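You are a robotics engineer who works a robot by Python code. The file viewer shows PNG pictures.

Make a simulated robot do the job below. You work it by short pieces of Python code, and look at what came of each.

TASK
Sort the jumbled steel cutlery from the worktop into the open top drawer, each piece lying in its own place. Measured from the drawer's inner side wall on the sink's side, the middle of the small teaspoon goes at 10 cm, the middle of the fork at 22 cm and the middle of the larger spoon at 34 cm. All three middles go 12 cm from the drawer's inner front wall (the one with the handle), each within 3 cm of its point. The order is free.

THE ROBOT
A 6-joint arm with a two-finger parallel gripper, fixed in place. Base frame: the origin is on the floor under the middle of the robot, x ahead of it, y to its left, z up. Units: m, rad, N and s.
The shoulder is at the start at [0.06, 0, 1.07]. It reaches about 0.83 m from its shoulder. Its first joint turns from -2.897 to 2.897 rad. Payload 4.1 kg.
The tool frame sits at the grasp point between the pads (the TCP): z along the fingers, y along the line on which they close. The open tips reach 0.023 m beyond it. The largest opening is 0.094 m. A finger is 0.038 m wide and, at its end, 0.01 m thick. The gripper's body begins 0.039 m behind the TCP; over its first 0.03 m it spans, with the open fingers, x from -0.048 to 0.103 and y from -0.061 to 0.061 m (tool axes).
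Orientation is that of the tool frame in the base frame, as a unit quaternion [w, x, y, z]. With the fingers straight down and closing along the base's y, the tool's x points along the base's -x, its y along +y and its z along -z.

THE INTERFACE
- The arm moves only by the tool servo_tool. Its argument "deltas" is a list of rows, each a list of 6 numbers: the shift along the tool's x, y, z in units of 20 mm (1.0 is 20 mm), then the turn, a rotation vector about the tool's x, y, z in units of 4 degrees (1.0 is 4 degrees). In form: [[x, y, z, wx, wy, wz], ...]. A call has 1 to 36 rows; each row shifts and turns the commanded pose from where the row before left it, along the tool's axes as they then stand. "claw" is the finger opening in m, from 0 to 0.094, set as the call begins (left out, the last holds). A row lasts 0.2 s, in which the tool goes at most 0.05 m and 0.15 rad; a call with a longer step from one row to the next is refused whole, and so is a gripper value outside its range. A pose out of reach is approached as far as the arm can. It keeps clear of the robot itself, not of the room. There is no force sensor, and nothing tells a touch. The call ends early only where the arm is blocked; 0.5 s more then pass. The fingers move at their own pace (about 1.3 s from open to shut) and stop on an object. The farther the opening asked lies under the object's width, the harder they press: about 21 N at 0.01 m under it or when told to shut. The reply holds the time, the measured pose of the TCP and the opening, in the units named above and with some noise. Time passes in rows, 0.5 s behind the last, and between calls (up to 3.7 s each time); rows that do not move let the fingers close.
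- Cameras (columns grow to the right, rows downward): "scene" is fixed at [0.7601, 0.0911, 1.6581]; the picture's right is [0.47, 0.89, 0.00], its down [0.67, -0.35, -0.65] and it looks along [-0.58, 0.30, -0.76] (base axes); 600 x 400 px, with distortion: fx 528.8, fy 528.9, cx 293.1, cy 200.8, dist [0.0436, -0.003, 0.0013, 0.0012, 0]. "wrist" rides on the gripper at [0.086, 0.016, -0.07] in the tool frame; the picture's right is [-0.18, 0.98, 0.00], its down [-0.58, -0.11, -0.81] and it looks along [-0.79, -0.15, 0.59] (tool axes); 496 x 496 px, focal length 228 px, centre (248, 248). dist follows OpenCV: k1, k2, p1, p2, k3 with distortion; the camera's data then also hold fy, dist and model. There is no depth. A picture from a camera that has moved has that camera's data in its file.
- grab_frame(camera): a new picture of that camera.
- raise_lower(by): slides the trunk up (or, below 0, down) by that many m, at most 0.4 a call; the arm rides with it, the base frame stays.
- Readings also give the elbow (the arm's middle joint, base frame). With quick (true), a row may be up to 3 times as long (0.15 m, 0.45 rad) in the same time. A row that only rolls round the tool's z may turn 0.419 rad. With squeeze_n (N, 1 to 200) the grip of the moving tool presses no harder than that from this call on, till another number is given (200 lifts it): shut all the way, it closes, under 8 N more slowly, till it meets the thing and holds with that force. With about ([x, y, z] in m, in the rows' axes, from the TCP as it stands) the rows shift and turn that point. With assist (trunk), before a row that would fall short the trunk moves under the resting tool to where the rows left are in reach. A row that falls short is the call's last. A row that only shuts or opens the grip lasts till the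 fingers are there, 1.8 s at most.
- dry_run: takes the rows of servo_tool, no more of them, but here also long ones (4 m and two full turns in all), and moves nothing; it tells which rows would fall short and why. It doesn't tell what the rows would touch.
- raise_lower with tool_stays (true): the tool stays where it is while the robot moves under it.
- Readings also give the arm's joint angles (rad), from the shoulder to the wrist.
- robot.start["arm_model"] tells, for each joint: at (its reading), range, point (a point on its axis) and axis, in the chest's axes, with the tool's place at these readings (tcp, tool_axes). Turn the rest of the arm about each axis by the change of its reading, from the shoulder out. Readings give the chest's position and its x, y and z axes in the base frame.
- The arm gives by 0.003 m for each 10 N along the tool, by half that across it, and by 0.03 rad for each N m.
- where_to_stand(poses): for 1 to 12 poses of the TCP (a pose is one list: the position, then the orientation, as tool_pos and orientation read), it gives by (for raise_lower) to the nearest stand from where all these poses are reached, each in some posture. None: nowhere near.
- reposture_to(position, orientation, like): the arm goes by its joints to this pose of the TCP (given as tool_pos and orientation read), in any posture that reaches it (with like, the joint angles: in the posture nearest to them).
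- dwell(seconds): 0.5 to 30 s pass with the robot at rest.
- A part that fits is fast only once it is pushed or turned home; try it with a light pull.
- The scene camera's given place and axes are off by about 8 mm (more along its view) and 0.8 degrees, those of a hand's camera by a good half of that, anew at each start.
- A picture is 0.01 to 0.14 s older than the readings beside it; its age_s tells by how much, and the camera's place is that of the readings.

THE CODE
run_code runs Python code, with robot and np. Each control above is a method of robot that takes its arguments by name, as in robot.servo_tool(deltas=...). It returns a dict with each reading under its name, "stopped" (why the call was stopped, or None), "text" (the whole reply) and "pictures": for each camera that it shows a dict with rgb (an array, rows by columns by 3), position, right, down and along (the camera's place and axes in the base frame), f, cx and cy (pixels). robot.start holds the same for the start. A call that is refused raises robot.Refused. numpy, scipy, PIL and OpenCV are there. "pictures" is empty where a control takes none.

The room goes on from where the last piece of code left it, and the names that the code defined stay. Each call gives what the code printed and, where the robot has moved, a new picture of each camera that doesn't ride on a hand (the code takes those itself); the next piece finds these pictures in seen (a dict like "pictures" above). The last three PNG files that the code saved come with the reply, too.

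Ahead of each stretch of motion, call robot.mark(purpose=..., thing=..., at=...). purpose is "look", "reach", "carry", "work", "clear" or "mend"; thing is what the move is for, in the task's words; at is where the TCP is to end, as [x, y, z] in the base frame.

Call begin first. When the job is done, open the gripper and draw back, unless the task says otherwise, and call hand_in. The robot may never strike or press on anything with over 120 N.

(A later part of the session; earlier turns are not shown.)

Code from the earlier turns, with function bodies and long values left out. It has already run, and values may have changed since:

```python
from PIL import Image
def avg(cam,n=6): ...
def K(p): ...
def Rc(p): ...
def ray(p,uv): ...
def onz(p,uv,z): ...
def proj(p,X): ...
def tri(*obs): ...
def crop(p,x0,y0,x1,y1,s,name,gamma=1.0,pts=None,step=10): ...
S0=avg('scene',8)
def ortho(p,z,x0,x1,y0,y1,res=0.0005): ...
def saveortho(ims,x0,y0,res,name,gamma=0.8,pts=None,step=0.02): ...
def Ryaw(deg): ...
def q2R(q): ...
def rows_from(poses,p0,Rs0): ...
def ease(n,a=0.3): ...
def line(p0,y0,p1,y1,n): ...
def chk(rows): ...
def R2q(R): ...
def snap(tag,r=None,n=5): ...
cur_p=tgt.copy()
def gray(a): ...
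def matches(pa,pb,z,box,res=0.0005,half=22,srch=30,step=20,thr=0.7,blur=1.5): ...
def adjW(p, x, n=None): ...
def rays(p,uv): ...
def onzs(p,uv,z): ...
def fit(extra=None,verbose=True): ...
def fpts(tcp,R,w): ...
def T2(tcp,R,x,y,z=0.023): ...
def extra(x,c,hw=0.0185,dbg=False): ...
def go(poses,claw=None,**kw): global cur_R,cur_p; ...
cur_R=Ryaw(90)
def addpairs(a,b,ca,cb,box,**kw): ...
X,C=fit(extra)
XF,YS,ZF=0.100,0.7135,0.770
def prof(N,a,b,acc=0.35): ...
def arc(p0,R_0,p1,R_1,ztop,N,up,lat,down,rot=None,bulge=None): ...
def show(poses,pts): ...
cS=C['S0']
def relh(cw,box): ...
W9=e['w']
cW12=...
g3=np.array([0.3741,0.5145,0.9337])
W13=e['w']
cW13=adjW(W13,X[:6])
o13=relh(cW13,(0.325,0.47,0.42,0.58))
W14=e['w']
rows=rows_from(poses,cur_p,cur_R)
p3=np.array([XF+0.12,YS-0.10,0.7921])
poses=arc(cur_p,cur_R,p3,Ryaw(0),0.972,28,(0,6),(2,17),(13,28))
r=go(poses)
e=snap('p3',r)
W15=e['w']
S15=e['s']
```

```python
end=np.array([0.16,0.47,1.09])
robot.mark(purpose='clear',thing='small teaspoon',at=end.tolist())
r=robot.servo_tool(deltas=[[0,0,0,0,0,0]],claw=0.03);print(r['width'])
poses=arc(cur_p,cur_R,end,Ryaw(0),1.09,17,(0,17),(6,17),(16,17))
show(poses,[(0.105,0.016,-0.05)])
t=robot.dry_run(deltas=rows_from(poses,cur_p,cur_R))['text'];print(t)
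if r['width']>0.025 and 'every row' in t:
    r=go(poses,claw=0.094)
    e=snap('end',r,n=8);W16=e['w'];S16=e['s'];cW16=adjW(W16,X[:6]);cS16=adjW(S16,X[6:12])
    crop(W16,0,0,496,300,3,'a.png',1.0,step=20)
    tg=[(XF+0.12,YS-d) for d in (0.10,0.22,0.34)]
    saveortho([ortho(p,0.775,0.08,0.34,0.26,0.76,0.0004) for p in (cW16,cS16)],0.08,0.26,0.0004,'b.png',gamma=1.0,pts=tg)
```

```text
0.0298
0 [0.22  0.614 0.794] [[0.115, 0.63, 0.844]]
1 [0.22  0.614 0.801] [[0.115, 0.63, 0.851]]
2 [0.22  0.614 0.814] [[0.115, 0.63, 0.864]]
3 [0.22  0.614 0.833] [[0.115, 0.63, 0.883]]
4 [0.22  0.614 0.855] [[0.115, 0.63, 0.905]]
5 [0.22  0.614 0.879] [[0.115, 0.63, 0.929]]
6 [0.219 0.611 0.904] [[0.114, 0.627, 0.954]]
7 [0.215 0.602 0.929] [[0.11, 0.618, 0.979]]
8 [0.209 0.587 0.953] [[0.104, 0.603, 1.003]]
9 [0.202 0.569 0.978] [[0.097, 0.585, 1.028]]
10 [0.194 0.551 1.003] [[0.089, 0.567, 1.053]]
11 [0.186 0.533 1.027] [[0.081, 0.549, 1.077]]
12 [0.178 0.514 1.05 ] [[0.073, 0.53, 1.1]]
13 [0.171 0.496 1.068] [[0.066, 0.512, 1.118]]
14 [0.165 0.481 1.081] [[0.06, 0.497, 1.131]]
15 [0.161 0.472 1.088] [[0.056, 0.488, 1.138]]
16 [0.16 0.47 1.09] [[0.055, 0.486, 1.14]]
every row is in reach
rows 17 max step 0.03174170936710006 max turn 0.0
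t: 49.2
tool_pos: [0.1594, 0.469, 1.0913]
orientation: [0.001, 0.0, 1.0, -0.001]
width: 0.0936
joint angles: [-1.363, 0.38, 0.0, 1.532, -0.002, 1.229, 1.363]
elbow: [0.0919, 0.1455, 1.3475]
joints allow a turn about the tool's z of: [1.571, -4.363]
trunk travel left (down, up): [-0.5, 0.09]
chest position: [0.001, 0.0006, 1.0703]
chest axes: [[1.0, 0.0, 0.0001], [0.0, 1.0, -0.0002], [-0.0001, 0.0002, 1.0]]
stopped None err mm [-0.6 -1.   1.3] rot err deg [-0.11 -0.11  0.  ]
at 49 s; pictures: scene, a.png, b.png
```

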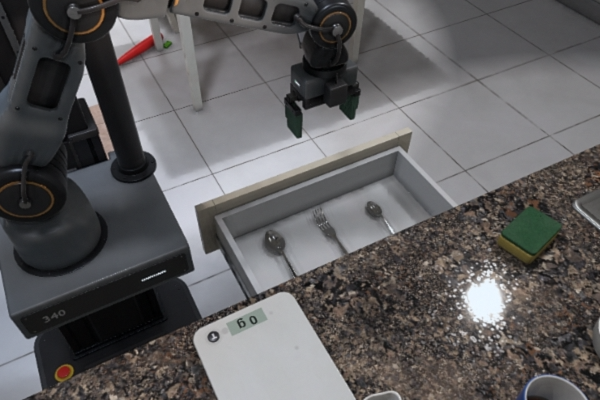

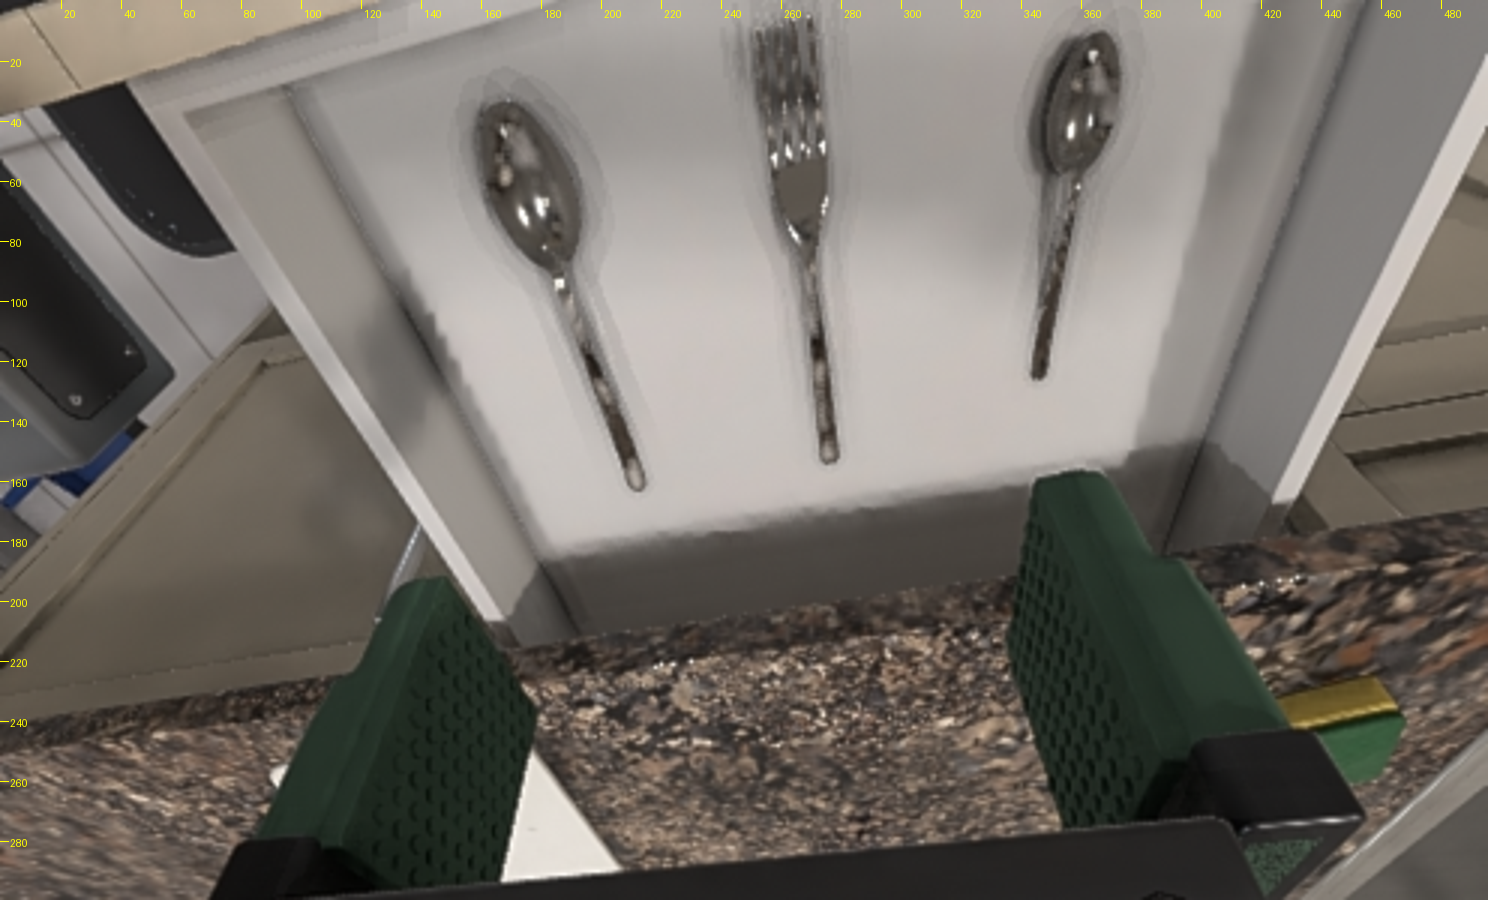

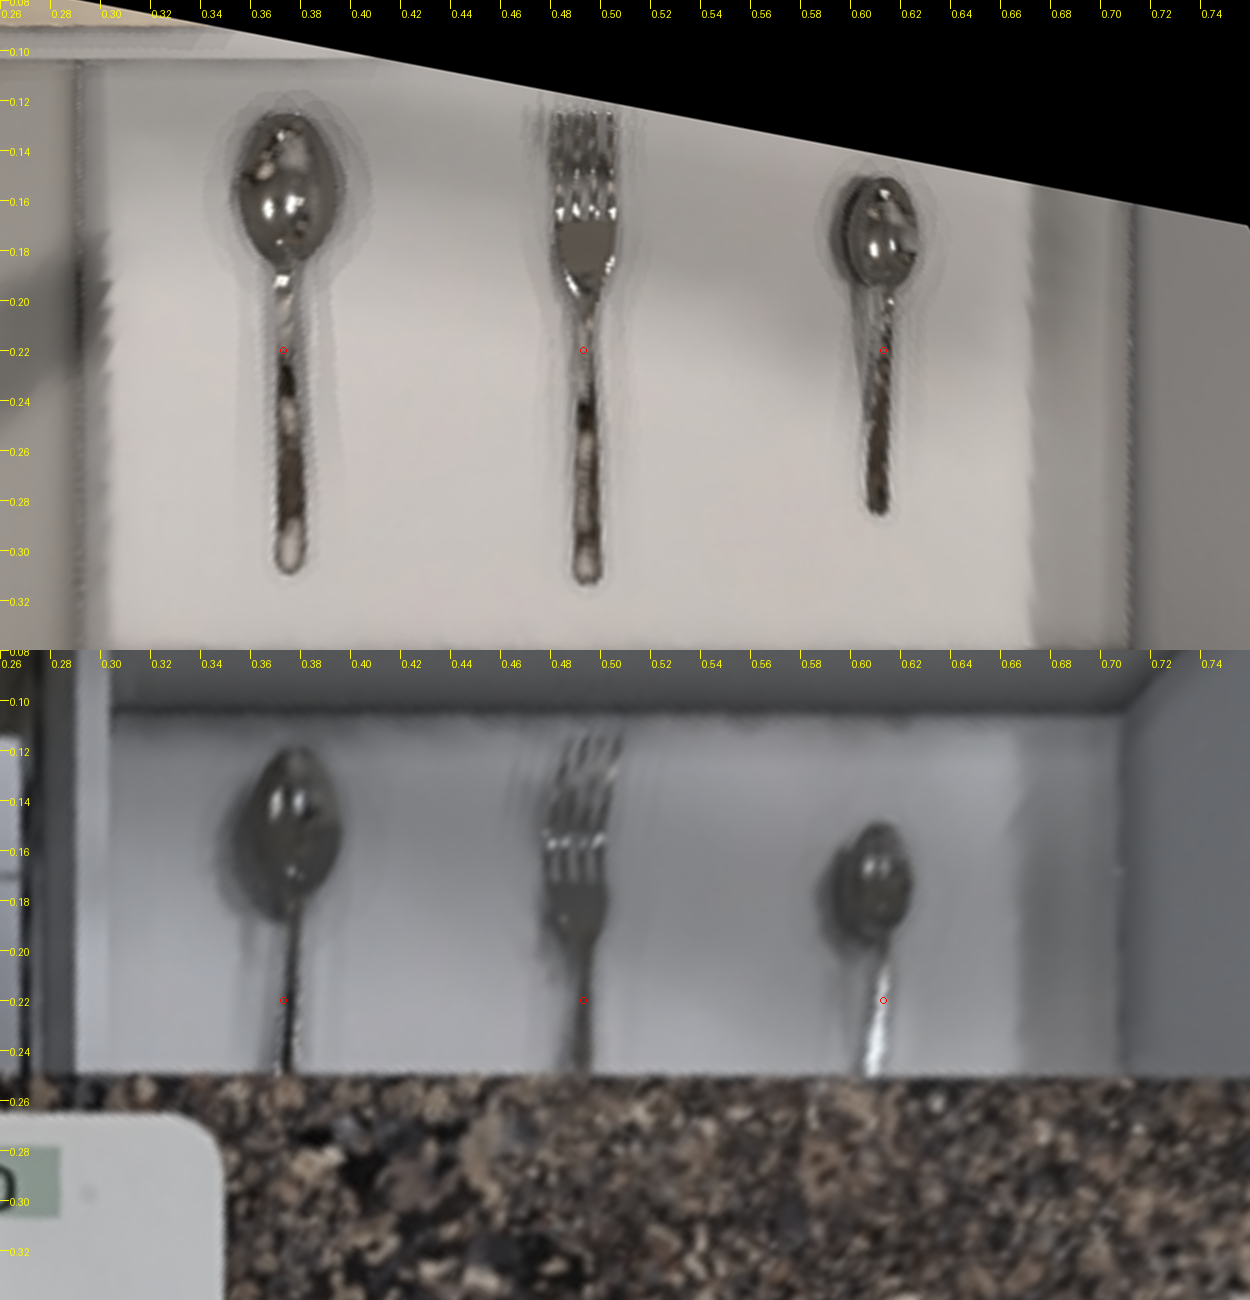

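```python
crop(S16,440,120,600,400,5,'a.png',0.8,step=20)
crop(W16,330,150,496,400,5,'b.png',0.8,step=20)
d=np.abs(S16['rgb']-S0['rgb']).max(2)
Image.fromarray(np.clip(d*4,0,255).astype(np.uint8)).resize((1200,800)).save('c.png')
for nm,a,b in [('spoon',(168,33),(213,163)),('fork',(261,7),(276,154)),('teaspoon',(366,10),(345.5,126))]:
    A=onzs(cW16,[a],0.781)[0];B=onzs(cW16,[b],0.770)[0];m=(A+B)/2
    print(nm,'len',np.linalg.norm(A-B).round(3),'from sink wall',round(YS-m[1],3),'from front',round(m[0]-XF,3))
```

```text
spoon len 0.188 from sink wall 0.336 from front 0.118
fork len 0.193 from sink wall 0.219 from front 0.12
teaspoon len 0.139 from sink wall 0.101 from front 0.119
at 49 s; pictures: a.png, b.png, c.png
```

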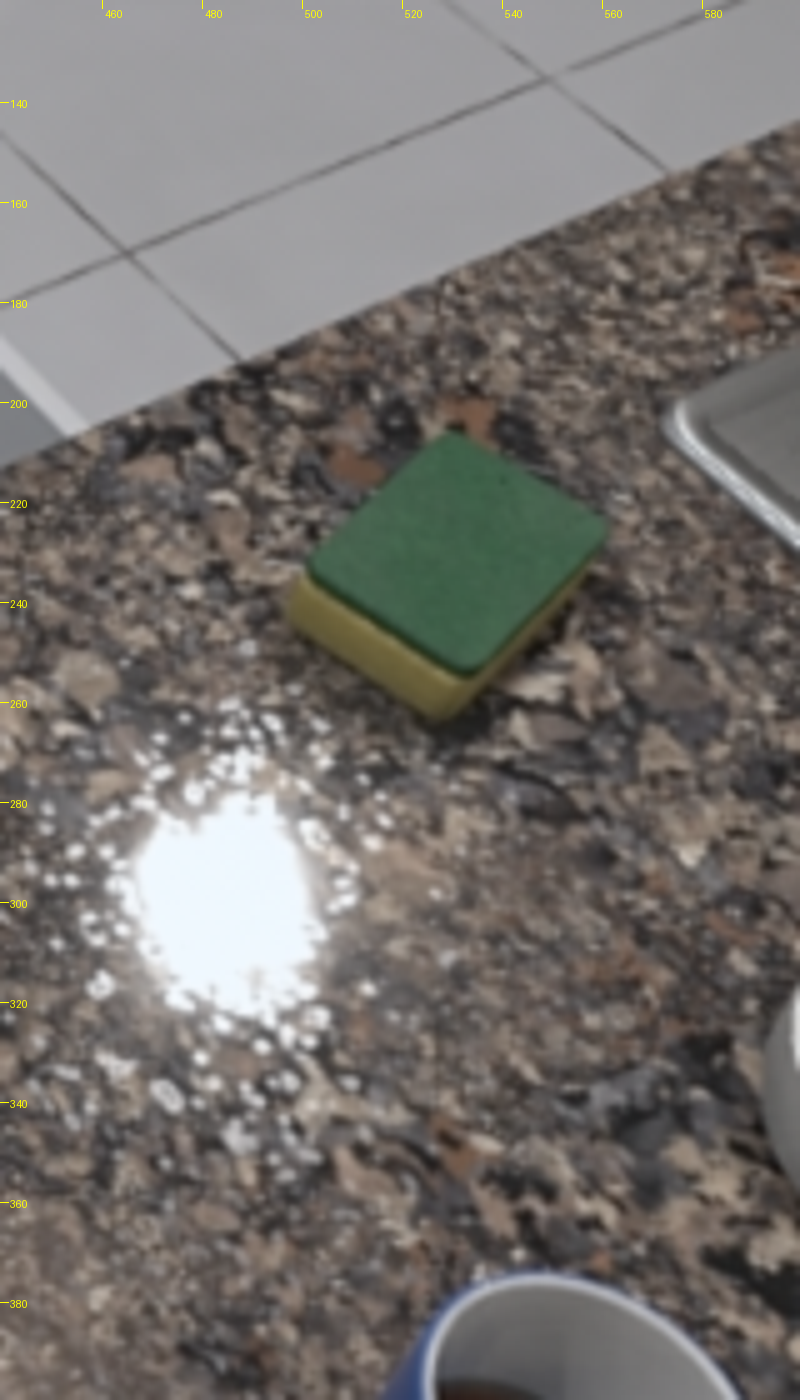

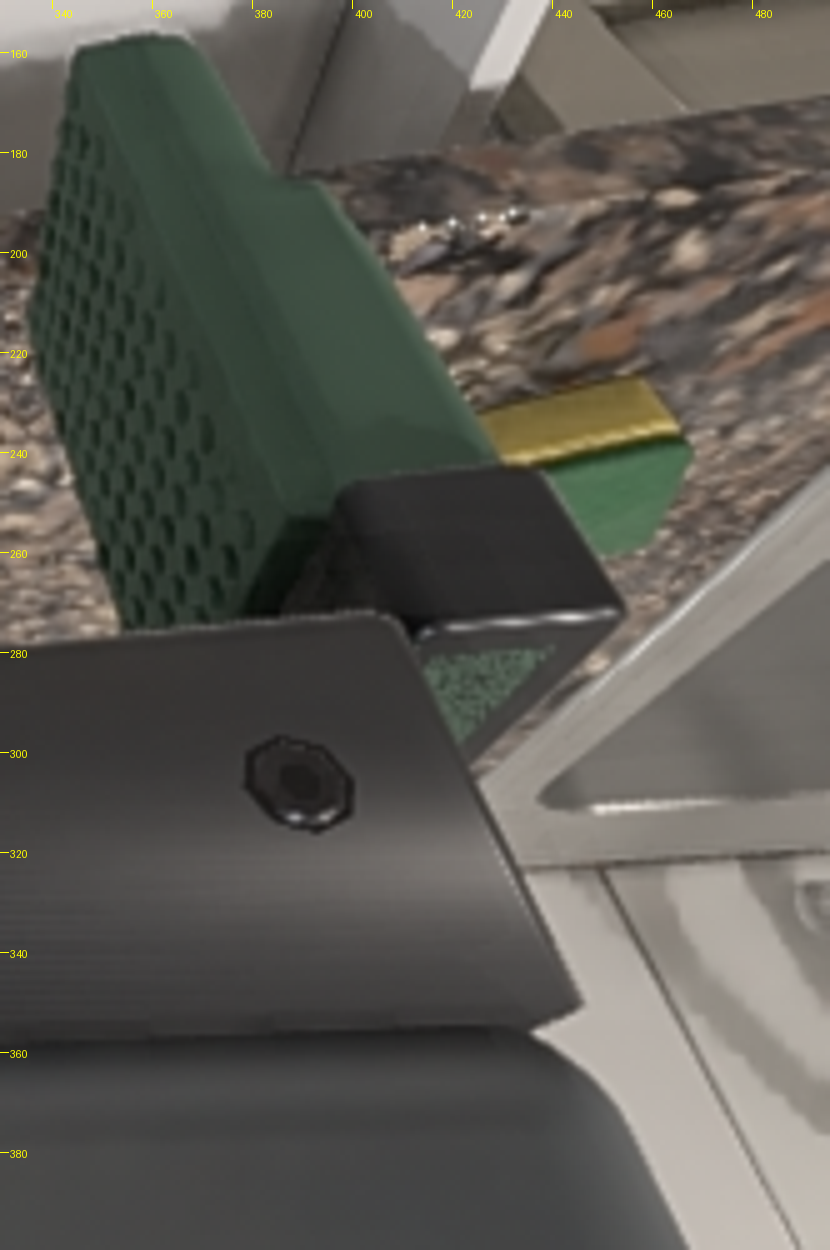

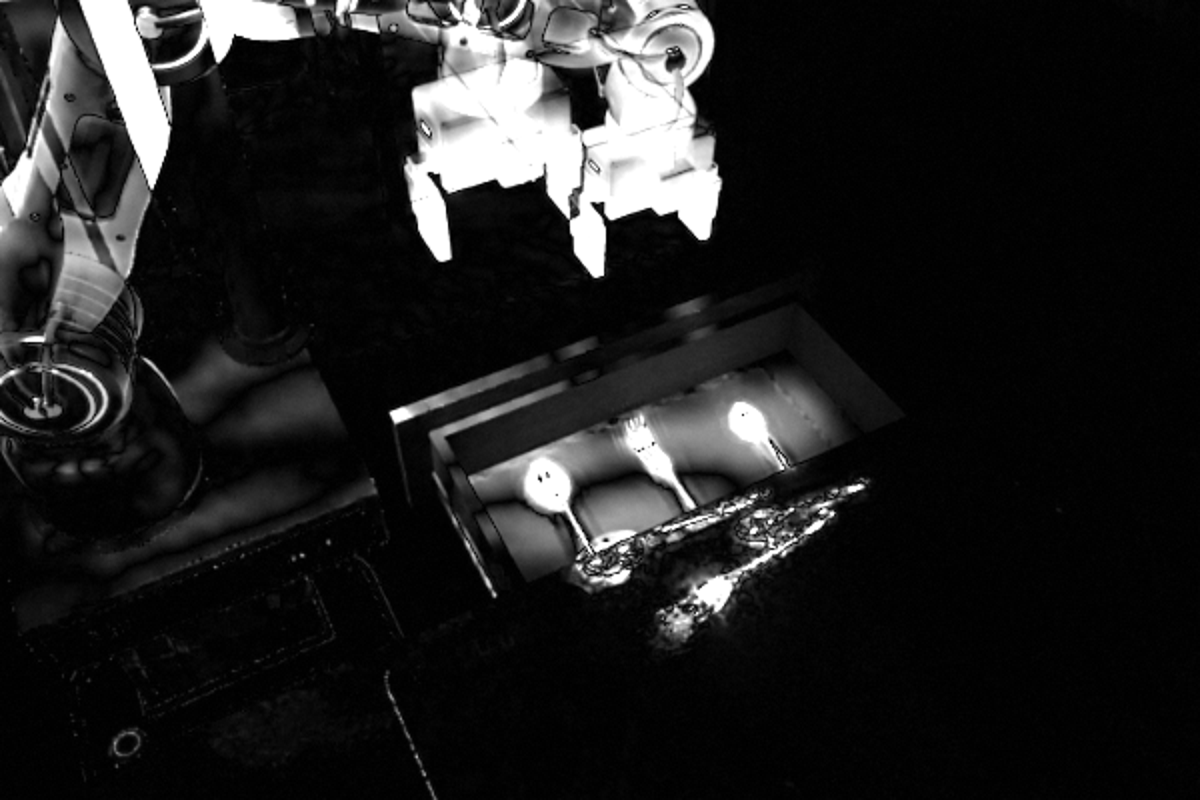

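Request:
hand_in()

```text
Handed in.
```

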